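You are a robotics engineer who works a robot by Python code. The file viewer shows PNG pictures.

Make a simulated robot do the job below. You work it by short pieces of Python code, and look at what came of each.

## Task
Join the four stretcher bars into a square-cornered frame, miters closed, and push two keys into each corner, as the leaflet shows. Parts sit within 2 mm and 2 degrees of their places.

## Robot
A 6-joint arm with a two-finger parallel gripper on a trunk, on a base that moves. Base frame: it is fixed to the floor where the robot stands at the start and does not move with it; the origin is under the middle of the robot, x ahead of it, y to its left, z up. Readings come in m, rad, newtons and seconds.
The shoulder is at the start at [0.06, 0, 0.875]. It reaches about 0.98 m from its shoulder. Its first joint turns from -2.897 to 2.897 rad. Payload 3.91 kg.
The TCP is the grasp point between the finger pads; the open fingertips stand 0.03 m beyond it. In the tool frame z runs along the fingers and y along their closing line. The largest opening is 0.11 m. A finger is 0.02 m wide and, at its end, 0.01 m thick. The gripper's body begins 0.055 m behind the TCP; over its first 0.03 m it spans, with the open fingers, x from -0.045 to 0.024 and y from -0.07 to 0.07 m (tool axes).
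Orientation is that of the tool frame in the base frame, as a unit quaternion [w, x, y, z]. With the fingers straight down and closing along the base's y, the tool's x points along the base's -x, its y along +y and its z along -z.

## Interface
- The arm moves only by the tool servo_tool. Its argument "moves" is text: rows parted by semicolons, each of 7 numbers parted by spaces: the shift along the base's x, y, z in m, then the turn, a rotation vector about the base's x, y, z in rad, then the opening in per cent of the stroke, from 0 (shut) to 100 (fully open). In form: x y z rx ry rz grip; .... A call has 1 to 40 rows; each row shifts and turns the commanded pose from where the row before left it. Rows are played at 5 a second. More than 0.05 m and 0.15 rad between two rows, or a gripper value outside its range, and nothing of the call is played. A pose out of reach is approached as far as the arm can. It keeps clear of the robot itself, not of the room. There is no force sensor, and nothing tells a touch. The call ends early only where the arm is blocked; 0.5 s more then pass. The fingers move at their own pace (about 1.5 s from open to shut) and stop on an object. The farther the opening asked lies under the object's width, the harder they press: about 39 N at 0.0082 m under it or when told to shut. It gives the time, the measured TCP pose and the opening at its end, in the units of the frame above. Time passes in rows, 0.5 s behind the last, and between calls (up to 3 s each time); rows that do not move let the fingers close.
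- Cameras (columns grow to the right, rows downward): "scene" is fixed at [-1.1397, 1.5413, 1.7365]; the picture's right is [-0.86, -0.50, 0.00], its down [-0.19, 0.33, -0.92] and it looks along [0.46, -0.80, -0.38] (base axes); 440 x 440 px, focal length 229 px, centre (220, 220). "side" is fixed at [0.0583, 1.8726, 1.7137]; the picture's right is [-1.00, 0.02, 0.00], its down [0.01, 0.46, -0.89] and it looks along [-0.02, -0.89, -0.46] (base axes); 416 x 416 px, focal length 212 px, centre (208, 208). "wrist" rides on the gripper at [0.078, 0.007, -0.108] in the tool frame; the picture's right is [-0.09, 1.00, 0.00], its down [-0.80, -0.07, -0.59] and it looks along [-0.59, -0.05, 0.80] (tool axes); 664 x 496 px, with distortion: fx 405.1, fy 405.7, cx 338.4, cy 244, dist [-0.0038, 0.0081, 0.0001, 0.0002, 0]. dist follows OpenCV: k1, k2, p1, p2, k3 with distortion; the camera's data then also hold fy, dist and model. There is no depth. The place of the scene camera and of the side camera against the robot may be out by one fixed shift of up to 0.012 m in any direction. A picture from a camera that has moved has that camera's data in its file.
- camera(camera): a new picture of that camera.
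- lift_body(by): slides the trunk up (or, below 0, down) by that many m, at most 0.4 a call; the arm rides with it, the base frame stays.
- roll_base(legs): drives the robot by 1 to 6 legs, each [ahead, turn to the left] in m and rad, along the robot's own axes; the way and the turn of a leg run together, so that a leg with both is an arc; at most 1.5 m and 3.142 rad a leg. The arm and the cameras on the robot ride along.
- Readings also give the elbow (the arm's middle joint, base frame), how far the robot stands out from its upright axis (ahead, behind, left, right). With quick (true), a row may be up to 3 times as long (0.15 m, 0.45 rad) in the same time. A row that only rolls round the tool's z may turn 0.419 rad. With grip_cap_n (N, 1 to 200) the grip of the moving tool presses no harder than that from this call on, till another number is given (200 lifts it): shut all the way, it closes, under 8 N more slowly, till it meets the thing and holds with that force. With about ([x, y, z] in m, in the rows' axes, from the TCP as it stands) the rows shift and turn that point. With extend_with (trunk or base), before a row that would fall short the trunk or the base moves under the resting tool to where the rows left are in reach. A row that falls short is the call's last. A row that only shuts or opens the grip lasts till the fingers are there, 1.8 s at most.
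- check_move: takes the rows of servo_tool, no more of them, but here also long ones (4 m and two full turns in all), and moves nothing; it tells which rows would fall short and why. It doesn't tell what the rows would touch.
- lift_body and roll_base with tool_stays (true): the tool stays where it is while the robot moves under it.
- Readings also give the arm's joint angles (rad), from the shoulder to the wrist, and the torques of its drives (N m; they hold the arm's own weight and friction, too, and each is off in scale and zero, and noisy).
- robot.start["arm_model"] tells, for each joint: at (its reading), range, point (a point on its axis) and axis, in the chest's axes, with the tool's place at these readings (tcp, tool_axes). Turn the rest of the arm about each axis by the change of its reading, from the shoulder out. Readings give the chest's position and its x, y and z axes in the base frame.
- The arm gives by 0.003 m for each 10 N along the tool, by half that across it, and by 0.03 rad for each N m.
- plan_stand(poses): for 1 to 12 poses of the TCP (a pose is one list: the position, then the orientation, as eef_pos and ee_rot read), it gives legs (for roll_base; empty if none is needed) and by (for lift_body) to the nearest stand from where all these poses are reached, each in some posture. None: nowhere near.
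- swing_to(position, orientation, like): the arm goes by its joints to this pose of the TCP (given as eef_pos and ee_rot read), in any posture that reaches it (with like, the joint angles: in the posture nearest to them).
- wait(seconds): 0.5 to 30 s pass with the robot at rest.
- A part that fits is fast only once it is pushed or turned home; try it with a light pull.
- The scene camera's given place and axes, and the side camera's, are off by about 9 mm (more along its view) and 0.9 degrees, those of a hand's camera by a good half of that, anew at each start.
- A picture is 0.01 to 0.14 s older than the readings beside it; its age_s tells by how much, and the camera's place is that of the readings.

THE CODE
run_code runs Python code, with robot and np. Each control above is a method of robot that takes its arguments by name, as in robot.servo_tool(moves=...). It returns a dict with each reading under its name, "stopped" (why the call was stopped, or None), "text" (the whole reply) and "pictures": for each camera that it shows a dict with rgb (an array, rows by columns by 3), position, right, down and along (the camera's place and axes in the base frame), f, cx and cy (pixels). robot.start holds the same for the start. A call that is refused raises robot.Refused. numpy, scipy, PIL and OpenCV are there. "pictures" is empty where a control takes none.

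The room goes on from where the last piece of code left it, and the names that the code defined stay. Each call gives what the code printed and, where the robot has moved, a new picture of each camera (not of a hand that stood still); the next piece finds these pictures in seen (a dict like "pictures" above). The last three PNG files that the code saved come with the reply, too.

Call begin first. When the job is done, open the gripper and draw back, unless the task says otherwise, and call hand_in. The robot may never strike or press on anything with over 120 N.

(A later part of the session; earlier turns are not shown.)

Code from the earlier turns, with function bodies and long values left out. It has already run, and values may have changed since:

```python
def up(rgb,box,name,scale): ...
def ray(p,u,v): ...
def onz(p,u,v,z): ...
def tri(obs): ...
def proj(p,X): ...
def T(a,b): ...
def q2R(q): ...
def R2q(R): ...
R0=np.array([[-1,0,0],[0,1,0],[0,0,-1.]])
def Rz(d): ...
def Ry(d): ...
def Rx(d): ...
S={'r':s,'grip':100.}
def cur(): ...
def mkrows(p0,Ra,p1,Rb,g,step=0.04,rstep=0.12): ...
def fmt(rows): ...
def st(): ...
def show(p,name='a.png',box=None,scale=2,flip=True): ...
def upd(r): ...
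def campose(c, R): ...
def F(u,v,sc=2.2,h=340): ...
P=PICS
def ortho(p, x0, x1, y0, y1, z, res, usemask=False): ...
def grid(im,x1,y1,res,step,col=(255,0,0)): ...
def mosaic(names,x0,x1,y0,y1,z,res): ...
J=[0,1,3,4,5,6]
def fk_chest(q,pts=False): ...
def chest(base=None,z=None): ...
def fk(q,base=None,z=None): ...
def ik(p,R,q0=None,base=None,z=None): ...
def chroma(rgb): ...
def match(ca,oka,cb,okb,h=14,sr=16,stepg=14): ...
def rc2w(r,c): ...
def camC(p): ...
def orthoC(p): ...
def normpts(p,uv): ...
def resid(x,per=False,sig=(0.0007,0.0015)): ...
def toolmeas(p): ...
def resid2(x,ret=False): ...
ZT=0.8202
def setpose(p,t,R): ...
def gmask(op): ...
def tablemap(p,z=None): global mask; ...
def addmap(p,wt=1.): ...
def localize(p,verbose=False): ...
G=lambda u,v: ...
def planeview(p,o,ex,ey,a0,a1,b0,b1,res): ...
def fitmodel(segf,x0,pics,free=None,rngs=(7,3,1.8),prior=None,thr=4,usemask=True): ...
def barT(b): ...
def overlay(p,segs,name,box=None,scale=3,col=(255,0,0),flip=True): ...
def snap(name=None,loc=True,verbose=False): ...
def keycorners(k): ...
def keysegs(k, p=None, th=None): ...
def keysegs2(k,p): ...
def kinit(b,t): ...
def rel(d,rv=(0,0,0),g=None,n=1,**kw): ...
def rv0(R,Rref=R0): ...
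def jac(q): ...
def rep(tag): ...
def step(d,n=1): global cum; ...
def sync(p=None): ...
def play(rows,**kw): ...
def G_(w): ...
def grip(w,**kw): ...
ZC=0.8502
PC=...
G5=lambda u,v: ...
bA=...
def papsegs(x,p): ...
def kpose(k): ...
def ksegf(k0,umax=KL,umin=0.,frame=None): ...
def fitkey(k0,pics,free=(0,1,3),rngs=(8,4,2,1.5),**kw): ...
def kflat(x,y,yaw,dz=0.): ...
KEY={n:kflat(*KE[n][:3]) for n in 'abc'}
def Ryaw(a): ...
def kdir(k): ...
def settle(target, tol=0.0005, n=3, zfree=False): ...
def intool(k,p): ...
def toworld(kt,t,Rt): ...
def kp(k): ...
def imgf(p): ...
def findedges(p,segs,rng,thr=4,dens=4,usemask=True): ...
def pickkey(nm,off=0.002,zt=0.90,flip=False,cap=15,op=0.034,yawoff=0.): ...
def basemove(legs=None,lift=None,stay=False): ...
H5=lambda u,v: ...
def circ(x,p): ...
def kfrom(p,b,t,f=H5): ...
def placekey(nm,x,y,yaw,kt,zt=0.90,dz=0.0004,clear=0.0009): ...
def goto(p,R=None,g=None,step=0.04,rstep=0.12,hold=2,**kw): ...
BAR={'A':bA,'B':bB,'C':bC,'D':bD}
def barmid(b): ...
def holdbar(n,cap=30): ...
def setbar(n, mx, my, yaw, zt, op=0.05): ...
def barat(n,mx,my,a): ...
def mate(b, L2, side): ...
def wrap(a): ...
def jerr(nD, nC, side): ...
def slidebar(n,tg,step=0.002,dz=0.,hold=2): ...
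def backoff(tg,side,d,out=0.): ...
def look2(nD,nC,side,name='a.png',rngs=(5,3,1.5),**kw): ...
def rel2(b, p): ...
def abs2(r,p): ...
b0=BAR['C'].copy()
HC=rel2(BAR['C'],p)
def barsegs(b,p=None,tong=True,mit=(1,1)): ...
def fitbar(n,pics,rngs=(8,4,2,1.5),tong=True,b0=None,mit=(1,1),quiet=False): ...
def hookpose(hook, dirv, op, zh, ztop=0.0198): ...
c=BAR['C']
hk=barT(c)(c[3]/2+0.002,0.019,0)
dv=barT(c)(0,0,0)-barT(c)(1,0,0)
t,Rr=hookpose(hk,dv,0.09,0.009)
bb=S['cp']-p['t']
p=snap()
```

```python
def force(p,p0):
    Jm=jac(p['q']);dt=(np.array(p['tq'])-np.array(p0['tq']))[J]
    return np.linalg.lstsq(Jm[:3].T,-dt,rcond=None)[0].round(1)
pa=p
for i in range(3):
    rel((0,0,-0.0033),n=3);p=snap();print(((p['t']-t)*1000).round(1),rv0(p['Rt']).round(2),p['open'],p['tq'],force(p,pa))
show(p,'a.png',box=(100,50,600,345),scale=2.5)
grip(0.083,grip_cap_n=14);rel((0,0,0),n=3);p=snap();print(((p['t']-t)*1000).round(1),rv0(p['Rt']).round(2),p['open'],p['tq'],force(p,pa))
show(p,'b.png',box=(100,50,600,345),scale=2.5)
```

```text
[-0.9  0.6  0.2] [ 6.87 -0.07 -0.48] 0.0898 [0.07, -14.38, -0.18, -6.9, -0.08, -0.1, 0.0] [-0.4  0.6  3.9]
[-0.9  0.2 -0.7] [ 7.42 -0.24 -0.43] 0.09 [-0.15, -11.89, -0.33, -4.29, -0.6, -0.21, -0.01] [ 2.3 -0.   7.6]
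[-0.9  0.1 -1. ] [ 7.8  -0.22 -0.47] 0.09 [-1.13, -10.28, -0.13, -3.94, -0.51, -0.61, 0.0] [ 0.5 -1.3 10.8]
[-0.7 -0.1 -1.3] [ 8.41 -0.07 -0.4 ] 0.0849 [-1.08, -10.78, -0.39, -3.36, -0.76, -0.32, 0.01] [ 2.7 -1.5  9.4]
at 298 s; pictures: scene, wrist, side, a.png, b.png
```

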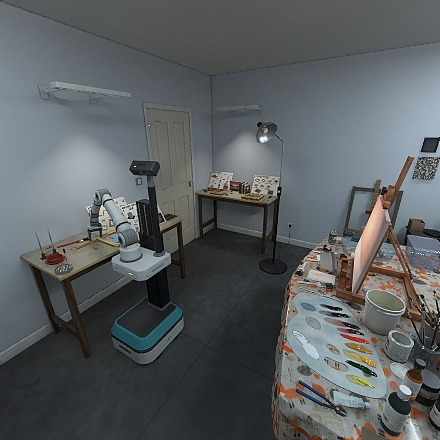

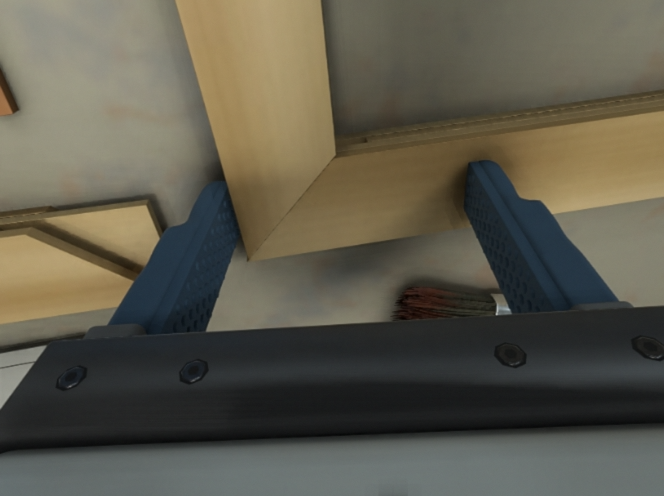

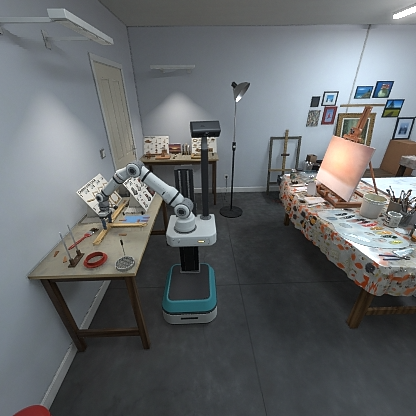

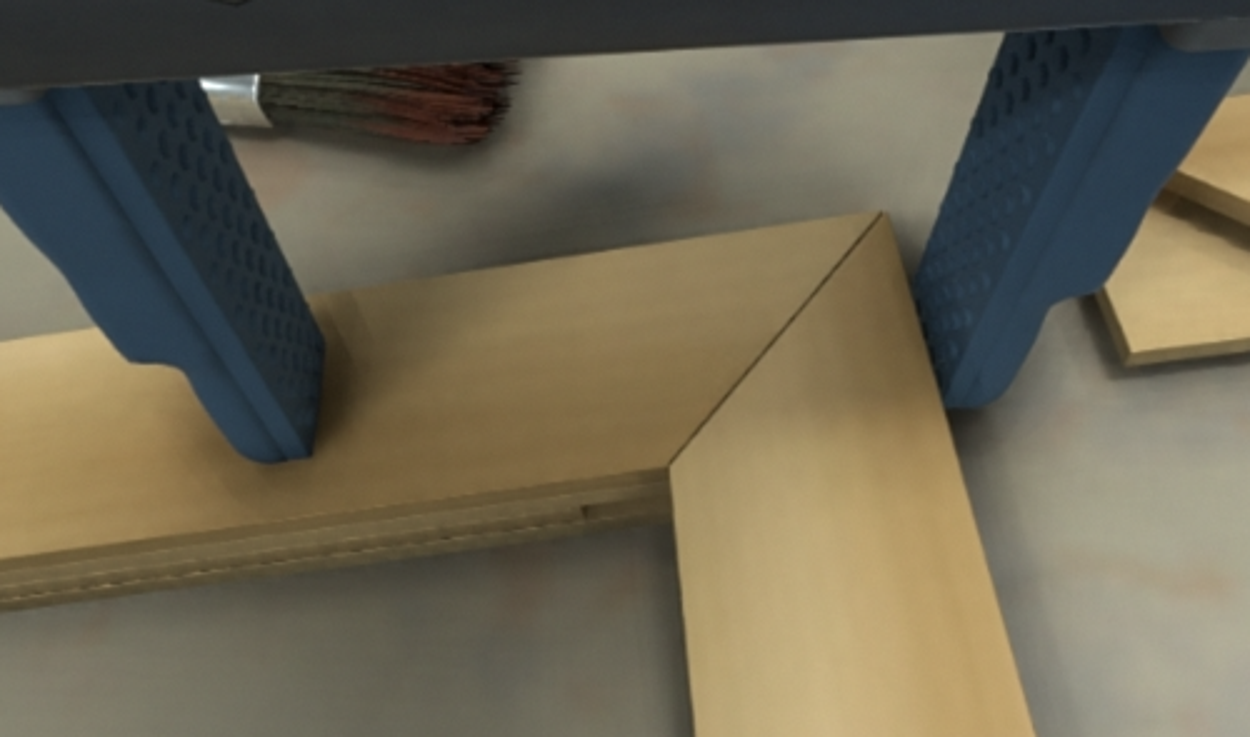

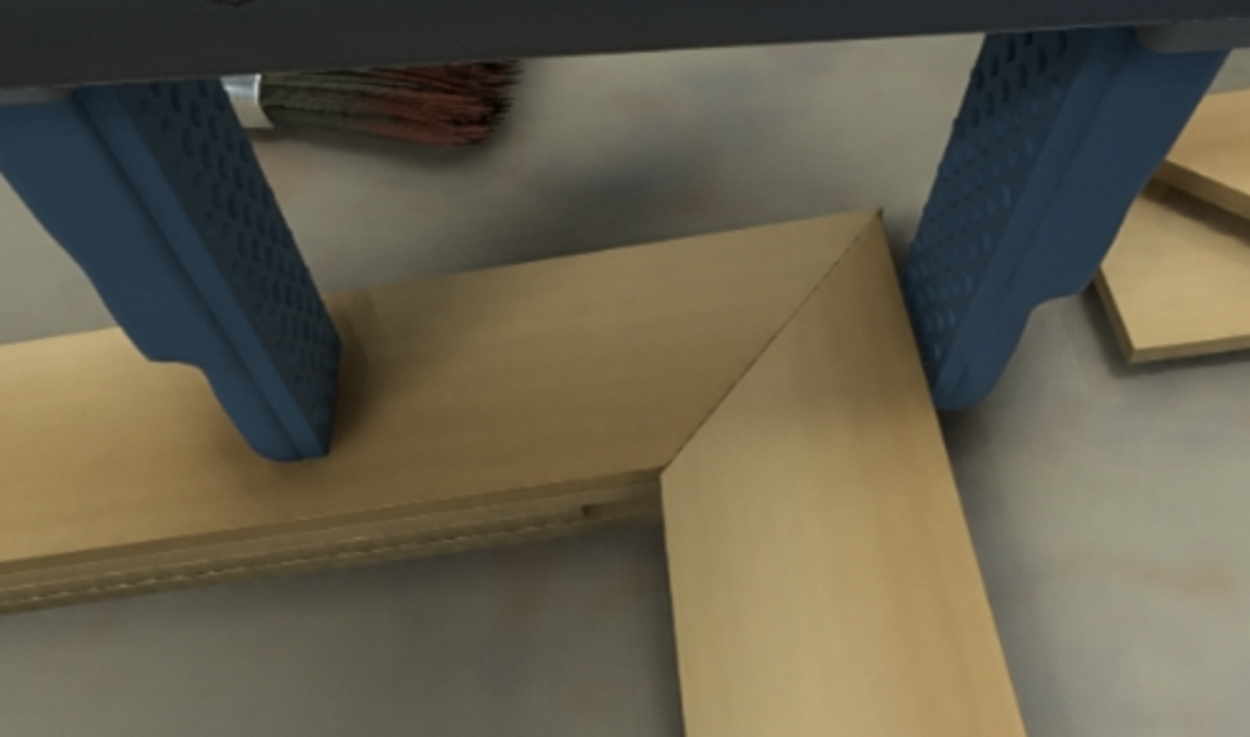

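```python
rel((0,0,-0.008),n=6);p=snap();print(((p['t']-t)*1000).round(1),rv0(p['Rt']).round(2),p['open'],p['tq'],force(p,pa))
grip(0.079,grip_cap_n=20);rel((0,0,0),n=5);p=snap();print(((p['t']-t)*1000).round(1),rv0(p['Rt']).round(2),p['open'],p['tq'],force(p,pa))
show(p,'a.png',box=(100,50,600,345),scale=2.5)
grip(p['open']);rel((0,0,0.011),n=6);p=snap();print(((p['t']-t)*1000).round(1),rv0(p['Rt']).round(2),p['open'],p['tq'],force(p,pa))
show(p,'b.png',box=(100,50,600,345),scale=2.5)
grip(p['open']+0.009);rel((0,0,0),n=2);p=snap();print(((p['t']-t)*1000).round(1),rv0(p['Rt']).round(2),p['open'],p['tq'],force(p,pa))
show(p,'c.png',box=(100,50,600,345),scale=2.5)
```

```text
[-0.7 -0.3 -1.8] [ 8.94 -0.49 -0.3 ] 0.0849 [-1.06, -3.79, -0.32, 0.87, -1.44, -1.2, 0.01] [ 3.3 -1.3 21.4]
[-0.6 -0.5 -1.7] [ 9.07 -0.42 -0.38] 0.0847 [-1.54, -4.57, -0.16, 0.74, -1.57, -1.16, 0.02] [ 3.7 -2.1 20. ]
[-0.5  1.9 -0.9] [ 8.06 -0.33 -0.43] 0.0855 [1.94, -11.86, 0.03, -4.78, -1.88, -0.49, 0.01] [1.8 3.9 8. ]
[-0.4 -0.9 -1.2] [ 7.57 -0.09 -0.58] 0.0946 [-0.98, -12.76, -0.42, -4.38, -0.31, -0.11, 0.0] [ 2.8 -1.5  6. ]
at 310 s; pictures: scene, wrist, side, a.png, b.png, c.png
```

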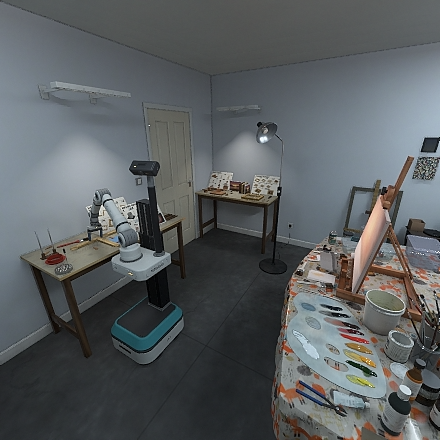

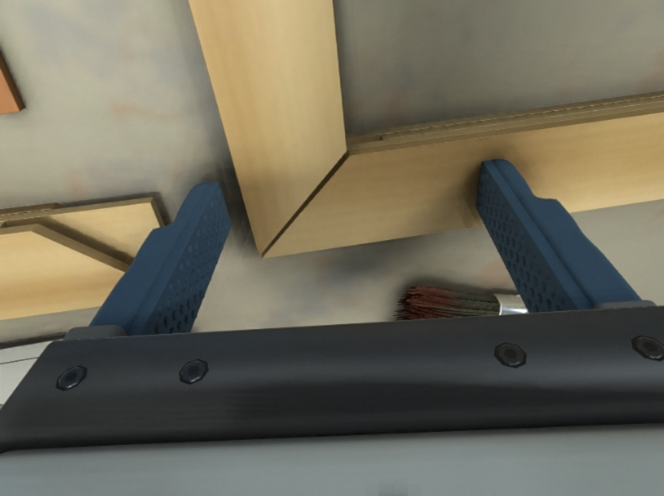

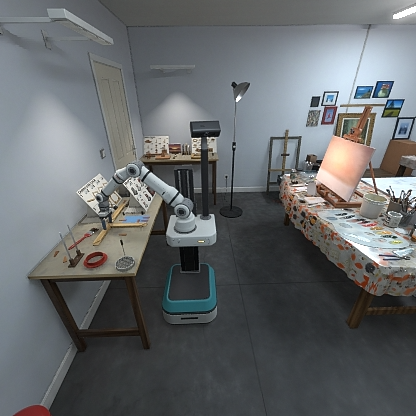

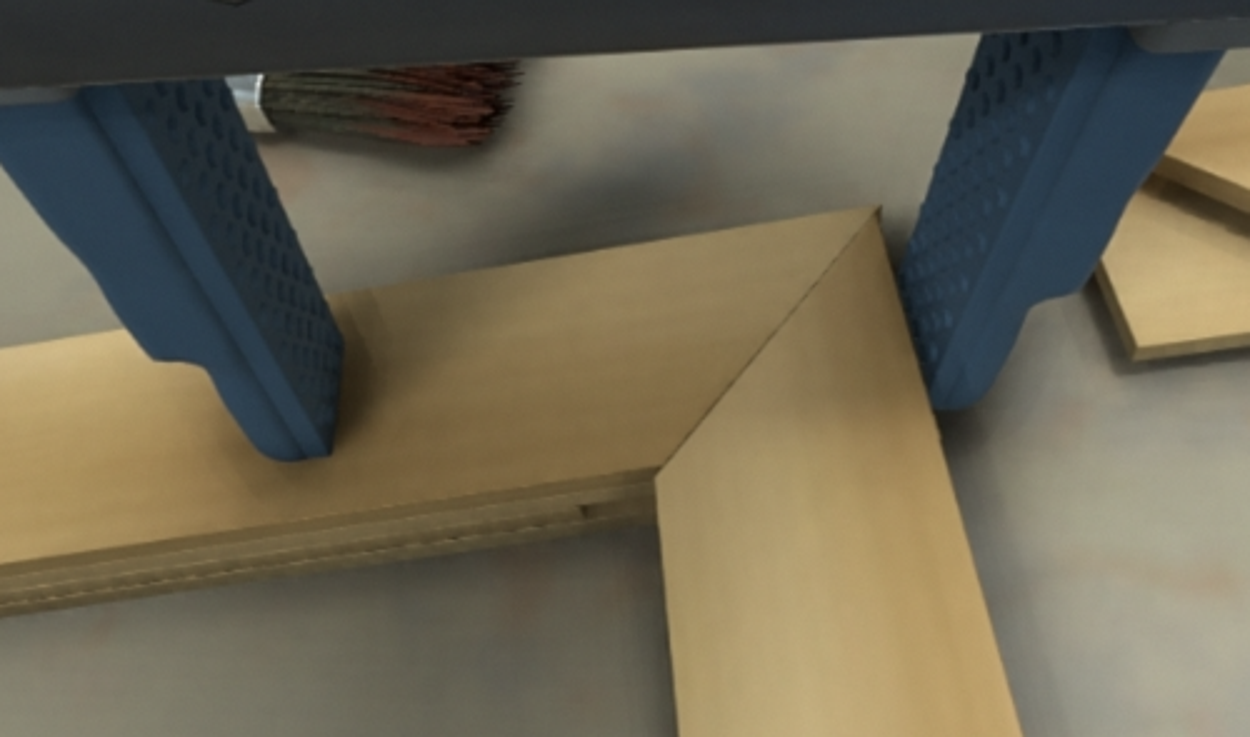

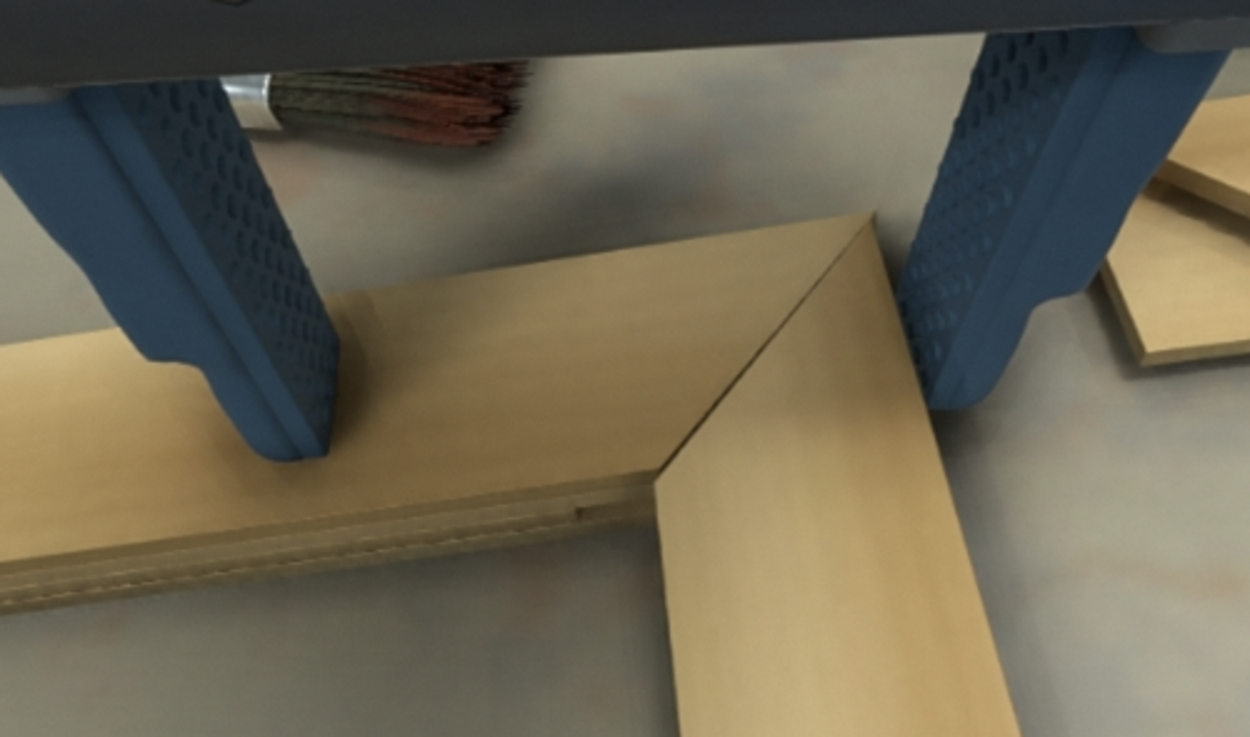

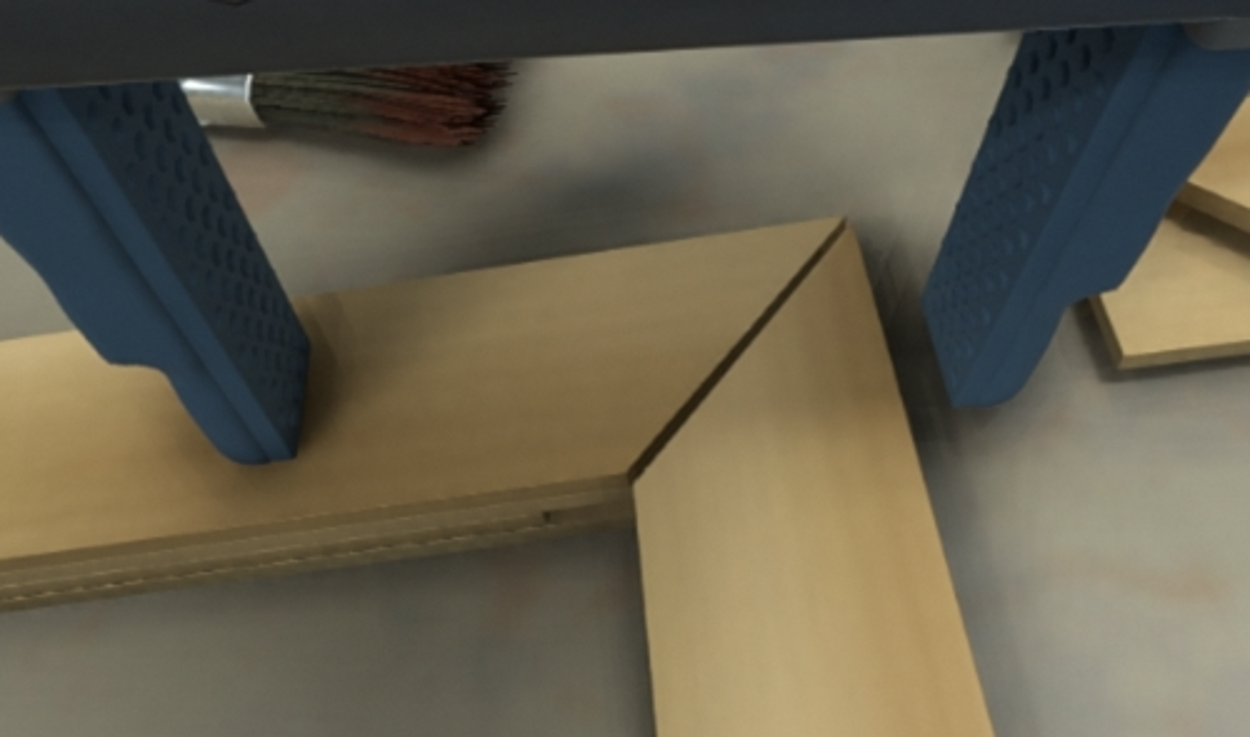

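```python
rel((0,0,0.008),n=4);rel((0,0,0.05),n=3)
goto([0.78,0.53,0.96],R0,g=G_(0.09))
p=snap(verbose=True)
fitbar('C',[p],mit=(1,0),rngs=(10,6,3,1.5));fitbar('D',[p],mit=(1,0),tong=False,rngs=(10,6,3,1.5));print(jerr('D','C',-1))
overlay(p,barsegs(BAR['D'],mit=(1,1))+barsegs(BAR['C'],mit=(1,0)),'a.png',scale=2.2)
def straddle(n,u,flip,op=0.052,zt=0.905,zg=0.003):
    b=BAR[n];g=barT(b)(u,0.019,0);R=Ryaw(b[2]+(np.pi if flip else 0))
    goto([g[0],g[1],zt],R,g=G_(op));p=snap();bb=S['cp']-p['t']
    goto([g[0]+bb[0],g[1]+bb[1],ZC+zg+np.clip(bb[2],-.001,.001)],step=0.012);p=snap();print('straddle',n,((p['t']-g)*1000).round(1));return p
def lightgrip(n,cap=12,fit=True,**kw):
    grip(0,grip_cap_n=cap);p=snap();assert 0.036<p['open']<0.0395,p['open']
    if fit: fitbar(n,[p],rngs=(6,3,1.5),**kw)
    S['H']=rel2(BAR[n],p);rel((0,0,-0.001));p=snap();BAR[n]=abs2(S['H'],p);return p
def letgo(op=0.048,up=0.055):
    grip(op);rel((0,0,up),n=4)
```

```text
n 76 corr [ 0.63  0.12  0.34 -0.79 -0.13  0.12] sd [0.16 0.19 0.17 1.06 0.83 0.58] med 0.17
bar C [771.48 596.13] 269.39 181 0.15 [0.02 0.1  0.38]
bar D [654.77 506.48] 180.08 88 0.1 [0.1  0.13 1.28]
[ 0.5109  1.5363 -0.6933]
at 313 s; pictures: scene, wrist, side, a.png
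```

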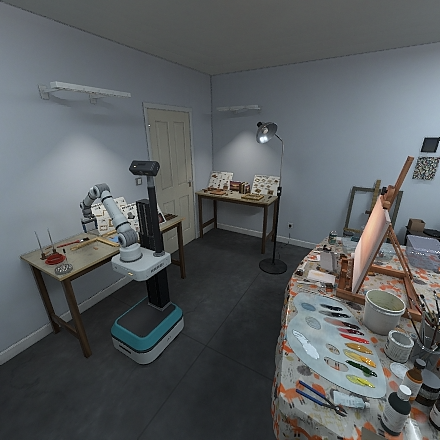

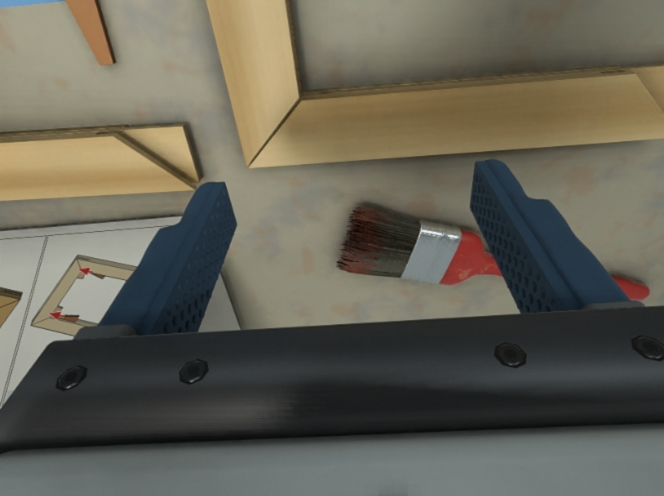

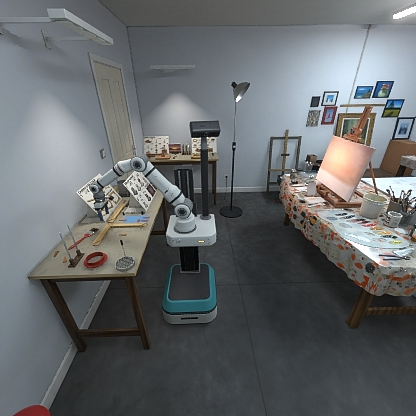

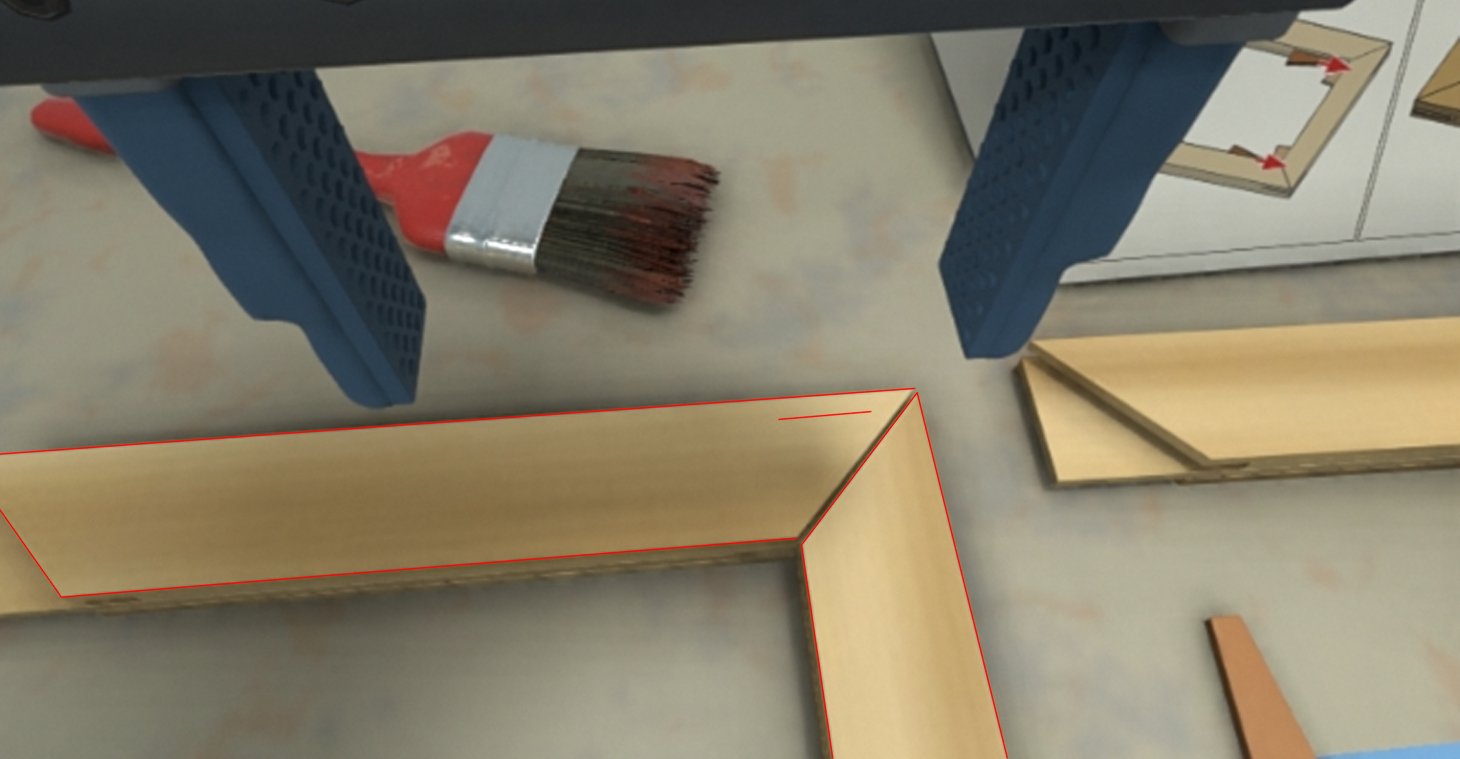

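```python
straddle('C',0.0,True);lightgrip('C',mit=(0,0))
tg=BAR['C'].copy();tg[1]+=0.025;tg[2]=np.radians(270);tg[0]=0.771;slidebar('C',tg,step=0.003);letgo()
straddle('D',-0.03,True);lightgrip('D',mit=(0,0))
tg=BAR['D'].copy();tg[:3]=[0.657,0.520,np.pi];slidebar('D',tg,step=0.002);p=snap();BAR['D']=abs2(S['H'],p);print(BAR['D']);letgo()
straddle('C',0.2535/2-0.057,True);lightgrip('C',mit=(0,1),tong=False)
p=snap();fitbar('D',[p],mit=(1,0),tong=False,rngs=(6,3,1.5));print(jerr('D','C',-1))
def closejoint(nD,nC,side,ds=(0.005,0.002),mit=None,out=0.0):
    for d in ds:
        slidebar(nC,backoff(mate(BAR[nD],BAR[nC][3],side),side,d,out),step=0.001)
        p=snap();BAR[nC]=abs2(S['H'],p)
        if d>0.0015: fitbar(nD,[p],mit=(int(side<0),int(side>0)),tong=False,rngs=(3,1.5))
        print(jerr(nD,nC,side).round(2))
    return p
p=closejoint('D','C',-1,(0.005,0.002,0.0003));show(p,'a.png',box=(200,0,500,200),scale=4)
```

```text
straddle C [ 0.4 -0.5 33.7]
bar C [771.37 596.14] 269.41 98 0.36 [0.04 3.   0.6 ]
straddle D [-0.8  1.8 33.6]
bar D [654.77 506.14] 180.69 3 0.13 [3.   0.16 7.12]
[0.6577 0.5193 3.1447 0.304  0.038  0.0198]
straddle C [-0.5  0.2 33.5]
bar C [771.11 621.54] 269.49 92 0.04 [0.05 0.04 0.49]
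bar D [657.61 521.75] 179.7 111 0.09 [0.06 0.06 0.69]
[11.5582 -1.5038 -0.2438]
bar D [657.38 521.59] 179.86 148 0.16 [0.04 0.05 0.44]
[ 5.15  0.66 -0.36]
bar D [657.49 521.83] 179.78 175 0.23 [0.04 0.06 0.52]
[2.35 0.   0.19]
[0.09 0.17 0.22]
at 346 s; pictures: scene, wrist, side, a.png
```

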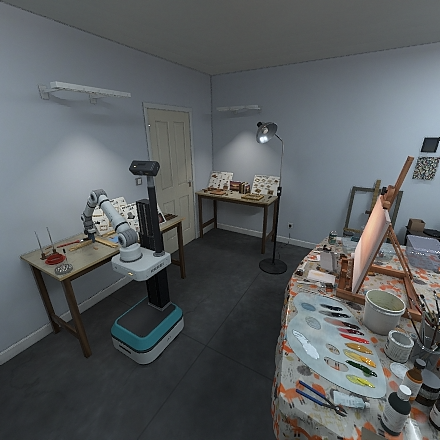

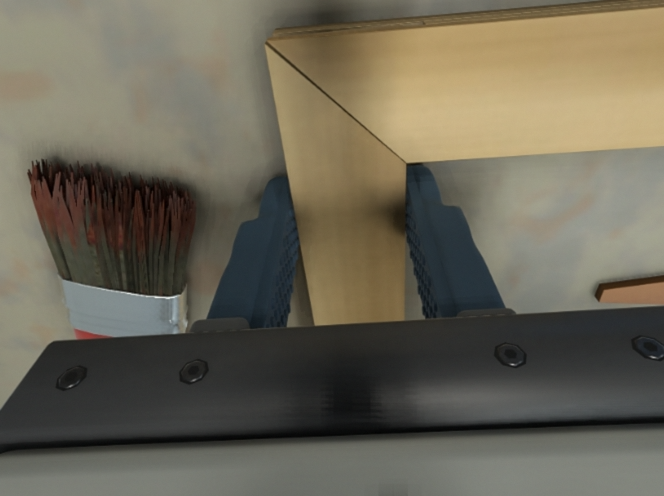

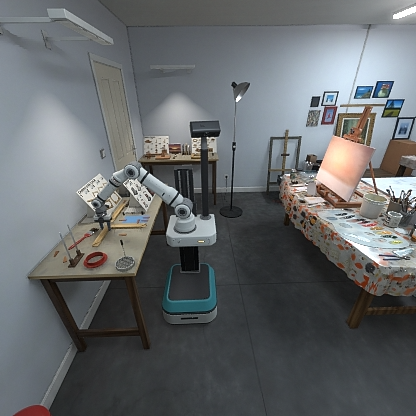

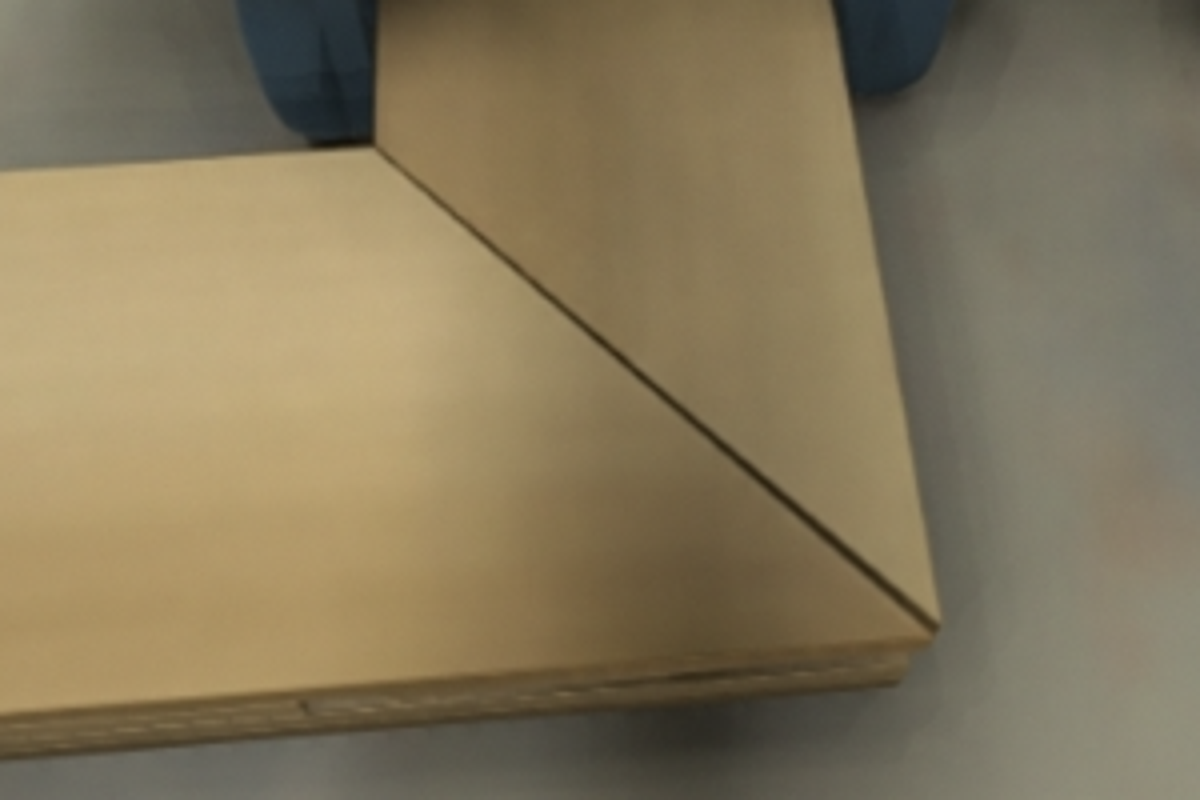

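```python
letgo();goto([0.72,0.58,1.02],R0,g=G_(0.06));goto([0.58,0.58,1.08],R0)
basemove(lift=0.155);st()
basemove(legs=[[-0.53,0]]);st()
basemove(legs=[[0,-S['r']['robot x, y, heading'][2]]],stay=True);st()
basemove(legs=[[0.045,0]]);st();print(S['r']['stands out'])
def armpts(q,base=None,z=None):
    c,Rc=chest(base,z);p_,R_,o=fk_chest(q,True);return [c+Rc@v for v in o],c+Rc@p_
def seg_clear(A,B,x,z,y0,y1):
    Xs=A+np.linspace(0,1,60)[:,None]*(B-A);return np.sqrt((Xs[:,0]-x)**2+(Xs[:,2]-z)**2+(Xs[:,1]-np.clip(Xs[:,1],y0,y1))**2).min()
def clr(t,R,**kw):
    q,e=ik(np.array(t),R,**kw);o,tcp=armpts(q,**kw)
    return dict(q=q.round(2),e=round(e,4),upper=round(seg_clear(o[1],o[2],.708,1.088,-.148,.273),3),fore=round(seg_clear(o[3],o[4],.708,1.088,-.148,.273),3),hand=round(seg_clear(o[4],tcp,.708,1.088,-.148,.273),3))
print(clr([0.996,-0.212,ZC+0.003],Rz(97.7)@R0));print(clr([0.996,-0.212,1.17],Rz(97.7)@R0));print(clr([0.808,0.04,ZC],Rz(90)@R0))
```

```text
t 354.6 p [0.5753 0.5802 1.2354] rot(deg vs R0) [-0.11  0.    0.23] open 0.0599 q [ 1.61 -0.02  0.    2.07 -0.    1.09 -0.03] base [0.1978, 0.5327, 1.579] chest [0.2   0.532 1.178]
t 358.4 p [0.5803 0.0511 1.2354] rot(deg vs R0) [-0.11  0.11 -0.34] open 0.0599 q [ 1.61 -0.02  0.    2.07 -0.    1.09 -0.03] base [0.2018, 0.0065, 1.565] chest [0.204 0.007 1.176]
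t 371.8 p [0.5806 0.0477 1.2365] rot(deg vs R0) [-0.34  0.11 -0.8 ] open 0.0599 q [-0.15 -0.16  0.    2.21 -0.    1.09  0.16] base [0.2036, 0.0017, -0.008] chest [0.204 0.003 1.178]
t 373.0 p [0.6265 0.0498 1.2364] rot(deg vs R0) [-0.23  0.11 -0.57] open 0.0599 q [-0.15 -0.16  0.    2.21 -0.    1.09  0.16] base [0.2479, 0.0025, 0.001] chest [0.25  0.002 1.177]
[0.425, 0.26, 0.263, 0.263]
{'q': array([ 0.3 ,  1.32,  0.  ,  0.87, -0.  ,  0.96, -2.01]), 'e': np.float64(0.0), 'upper': np.float64(0.154), 'fore': np.float64(0.147), 'hand': np.float64(0.297)}
{'q': array([ 0.3 ,  0.96,  0.  ,  0.72, -0.  ,  1.46, -2.01]), 'e': np.float64(0.0), 'upper': np.float64(0.282), 'fore': np.float64(0.318), 'hand': np.float64(0.306)}
{'q': array([-0.07,  0.92,  0.  ,  1.88, -0.  ,  0.35, -1.5 ]), 'e': np.float64(0.0), 'upper': np.float64(0.288), 'fore': np.float64(0.083), 'hand': np.float64(0.105)}
at 373 s; pictures: scene, wrist, side
```

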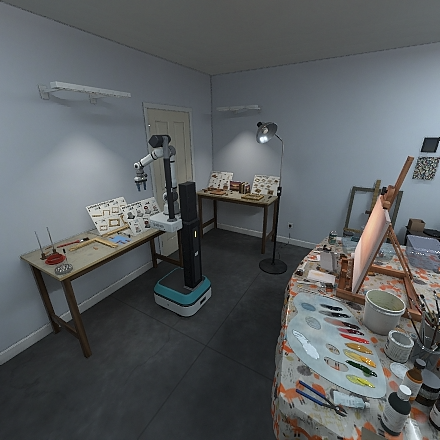

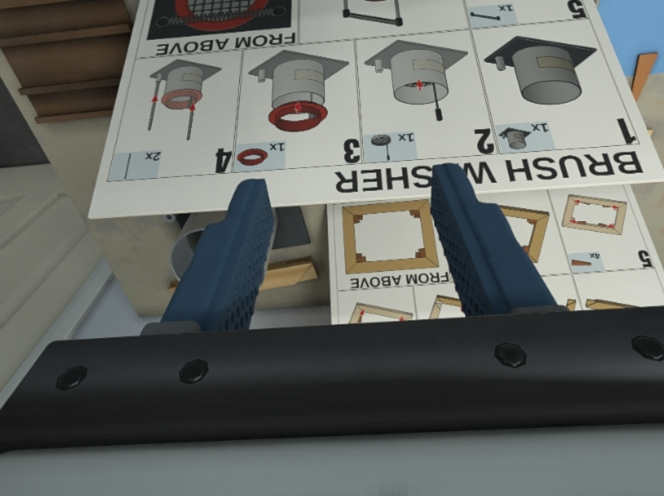

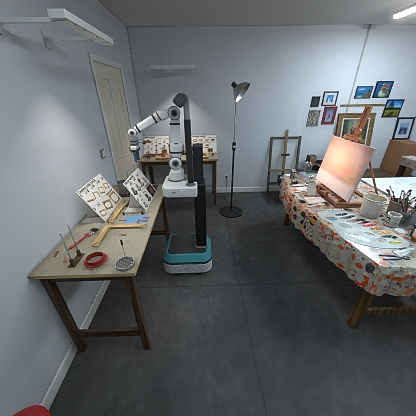

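```python
goto([0.78,-0.1,1.22],R0,g=100);goto([0.90,-0.19,1.12],R0);p=snap('a0');show(p,'a.png',box=(0,0,664,345),scale=2.2)
goto([0.93,-0.22,1.10],Rz(97)@R0);p=snap('a1');show(p,'b.png',box=(0,0,664,345),scale=2.2);st()
goto([0.95,-0.14,1.12],Rz(97)@R0);p=snap('a2');show(p,'c.png',box=(0,0,664,345),scale=2.2);st()
```

```text
t 380.7 p [ 0.9288 -0.2205  1.0995] rot(deg vs R0) [ 0.16 -0.01 96.81] open 0.1097 q [ 0.35  0.78  0.    1.24  0.    1.12 -2.04] base [0.2479, 0.0025, 0.001] chest [0.249 0.004 1.177]
t 382.0 p [ 0.9494 -0.1375  1.1206] rot(deg vs R0) [ 0.16 -0.01 96.81] open 0.1097 q [ 0.22  0.76  0.    1.23  0.    1.15 -1.91] base [0.2479, 0.0025, 0.001] chest [0.249 0.004 1.177]
at 382 s; pictures: scene, wrist, side, a.png, b.png, c.png
```

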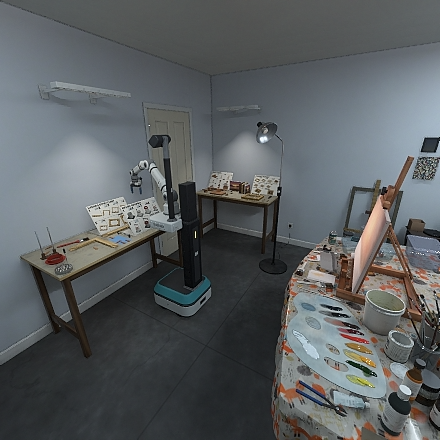

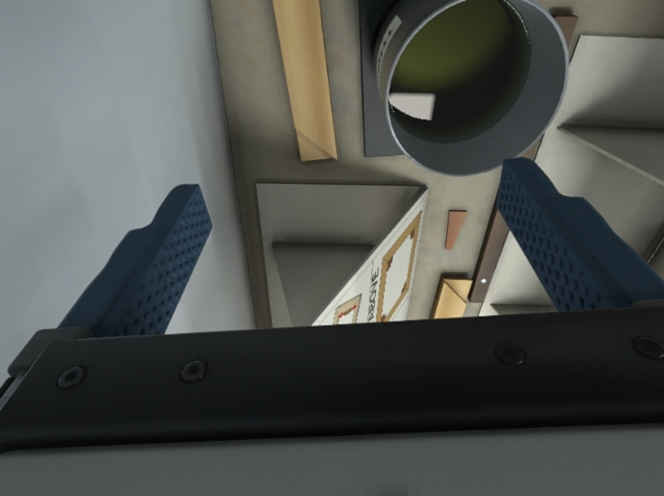

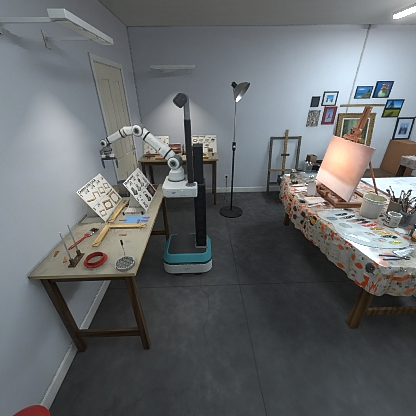

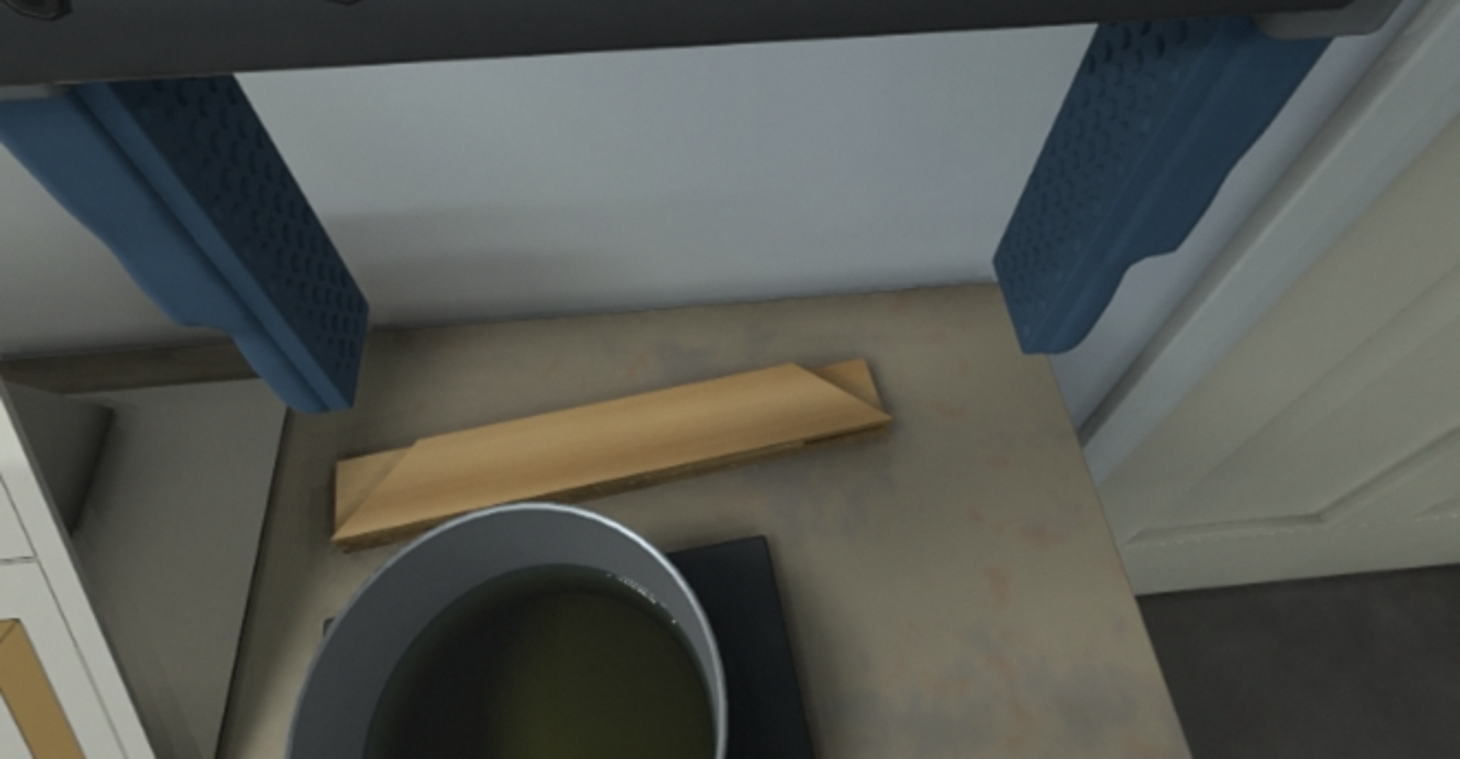

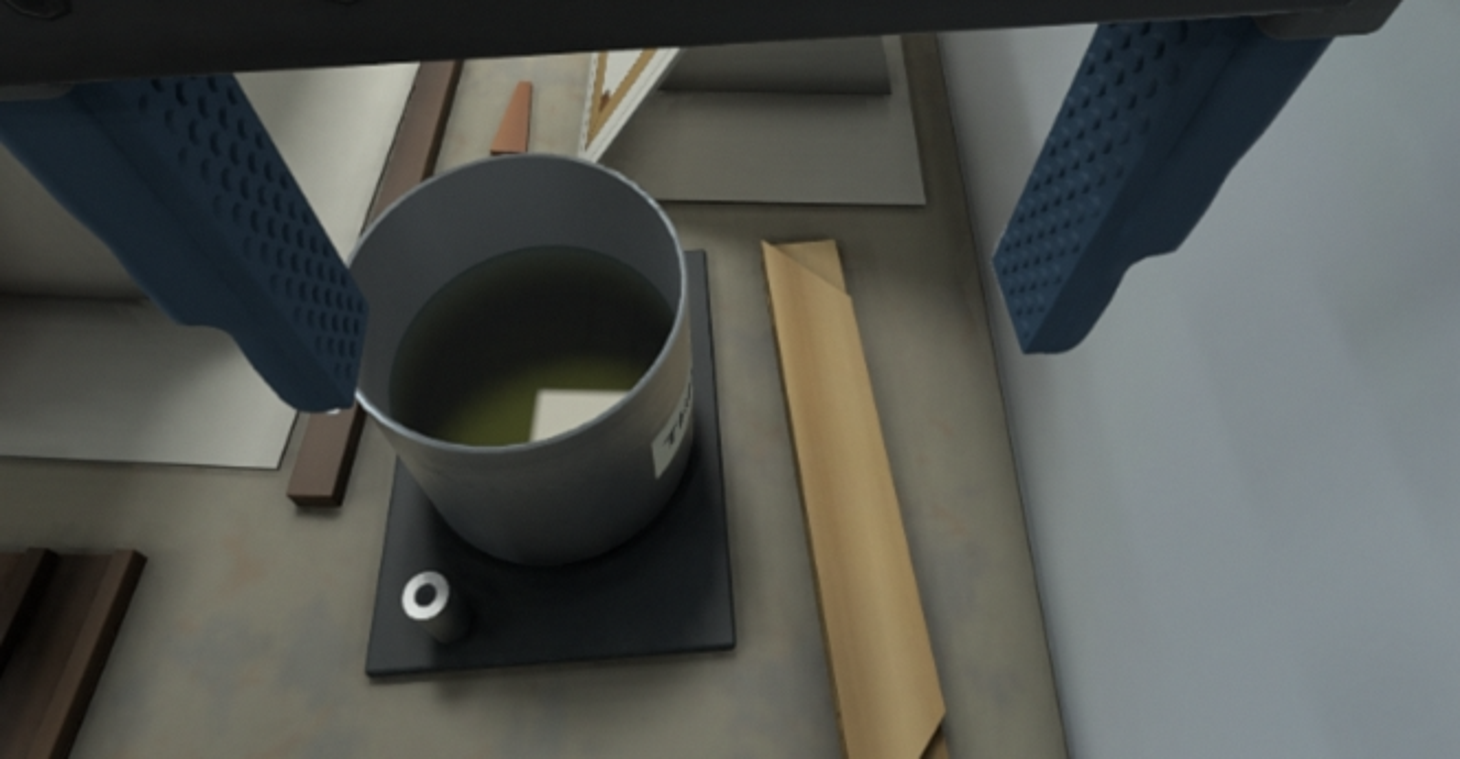

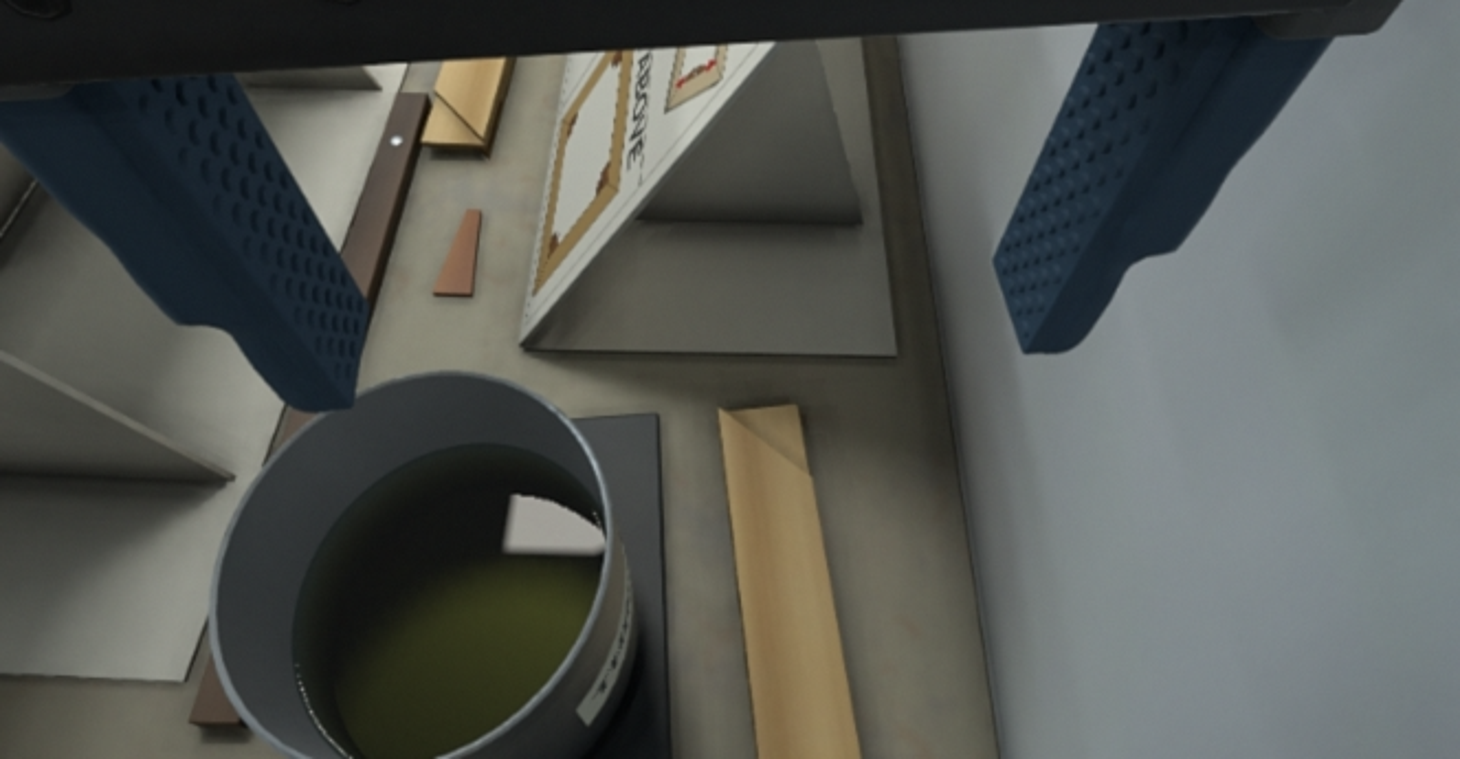

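```python
pa_=[P[n] for n in ['a0','a1','a2','s0','s1']]
best=None
for z0 in (0.11,0.125,0.14):
    c=onz(P['a1'],*H5(520,300),ZT+z0)
    x,i=fitmodel(circ,[c[0],c[1],z0,0.065],pa_,rngs=(14,8,4,2));print(x,i)
print('back edge',[onz(P['a1'],*H5(*uv),ZT) for uv in[(1070,758),(937,36)]],[onz(P['a0'],*H5(*uv),ZT) for uv in[(380,329),(990,282)]])
fitbar('A',pa_[:3],rngs=(5,2,1.5))
KEY['h'],i=fitkey(kfrom(P['a2'],(453,294),(473,210)),[P['a2'],P['a1'],P['s1'],P['s0']],rngs=(4,2));print(kp(KEY['h']),i)
print('leaf1 base',onz(P['a2'],*H5(896,355),ZT),onz(P['a2'],*H5(521,347),ZT))
print('gripper body ends', [ (lambda o,d:(o+d*(-0.055-o[2])/d[2]).round(4))(*ray(PC,u,v)) for u,v in [(52,342),(620,309)]])
```

```text
[ 0.8627 -0.134   0.1277  0.0582] {'n': 414, 'med': 0.35, 'sd': array([0.04, 0.05, 0.11, 0.03])}
[ 0.8627 -0.134   0.1277  0.0582] {'n': 413, 'med': 0.35, 'sd': array([0.04, 0.05, 0.12, 0.03])}
[ 0.8661 -0.1434  0.1281  0.0656] {'n': 174, 'med': 0.73, 'sd': array([0.09, 0.1 , 0.23, 0.08])}
back edge [array([ 1.0656, -0.2549,  0.8202]), array([1.0638, 0.14  , 0.8202])] [array([ 1.0696, -0.0353,  0.8202]), array([ 1.07  , -0.3603,  0.8202])]
bar A [1006.54 -156.62] 96.65 240 0.51 [0.06 0.12 0.83]
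[810.37  32.18 822.65][88.75  0.    0.  ] {'n': 126, 'med': 0.34, 'sd': array([0.23, 0.13, 7.29])}
leaf1 base [1.0425 0.0051 0.8202] [0.8508 0.0039 0.8202]
gripper body ends [array([ 0.021 , -0.0555, -0.055 ]), array([ 0.021 ,  0.0476, -0.055 ])]
at 382 s; pictures: none, as the robot has not moved
```

```python
for ns in (['a0'],['a1'],['a2'],['a0','a1','a2'],['s0','s1','l5','l3']):
    b,i=fitmodel(lambda b,p:barsegs(b,p),bA,[P[n] for n in ns],free=[0,1,2,5] if len(ns)>1 else [0,1,2],rngs=(10,6,3,1.5));print(ns,(b*1000).round(1),np.degrees(b[2]).round(2),i)
for n in ['a0','a1','a2']: print(P[n]['tm'],P[n]['tcp'],fk(P[n]['q'])[0])
overlay(P['a0'],barsegs(bA),'a.png',scale=2);overlay(P['a1'],barsegs(bA),'b.png',scale=2);
```

```text
['a0'] [1008.8 -156.1 1703.   253.5   38.    19.8] 97.57 {'n': 142, 'med': 0.13, 'sd': array([0.05, 0.12, 0.78])}
['a1'] [1005.5 -157.3 1703.3  253.5   38.    19.8] 97.59 {'n': 124, 'med': 0.2, 'sd': array([0.06, 0.2 , 0.84])}
['a2'] [1007.4 -156.2 1703.2  253.5   38.    19.8] 97.59 {'n': 87, 'med': 0.23, 'sd': array([0.11, 0.16, 1.62])}
['a0', 'a1', 'a2'] [1006.  -158.2 1690.6  253.5   38.    24.3] 96.86 {'n': 243, 'med': 0.48, 'sd': array([0.1 , 0.16, 0.86, 0.28])}
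['s0', 's1', 'l5', 'l3'] [1007.6 -155.4 1704.7  253.5   38.    19.8] 97.67 {'n': 346, 'med': 0.19, 'sd': array([0.15, 0.15, 0.65, 0.27])}
[ 0.8976 -0.1902  1.1212] [ 0.8983 -0.1903  1.121 ] [ 0.895  -0.1904  1.1207]
[ 0.9286 -0.2205  1.0991] [ 0.9288 -0.2205  1.0995] [ 0.927  -0.2221  1.1015]
[ 0.9498 -0.1381  1.1202] [ 0.9494 -0.1375  1.1206] [ 0.9474 -0.1398  1.1216]
at 382 s; pictures: a.png, b.png
```

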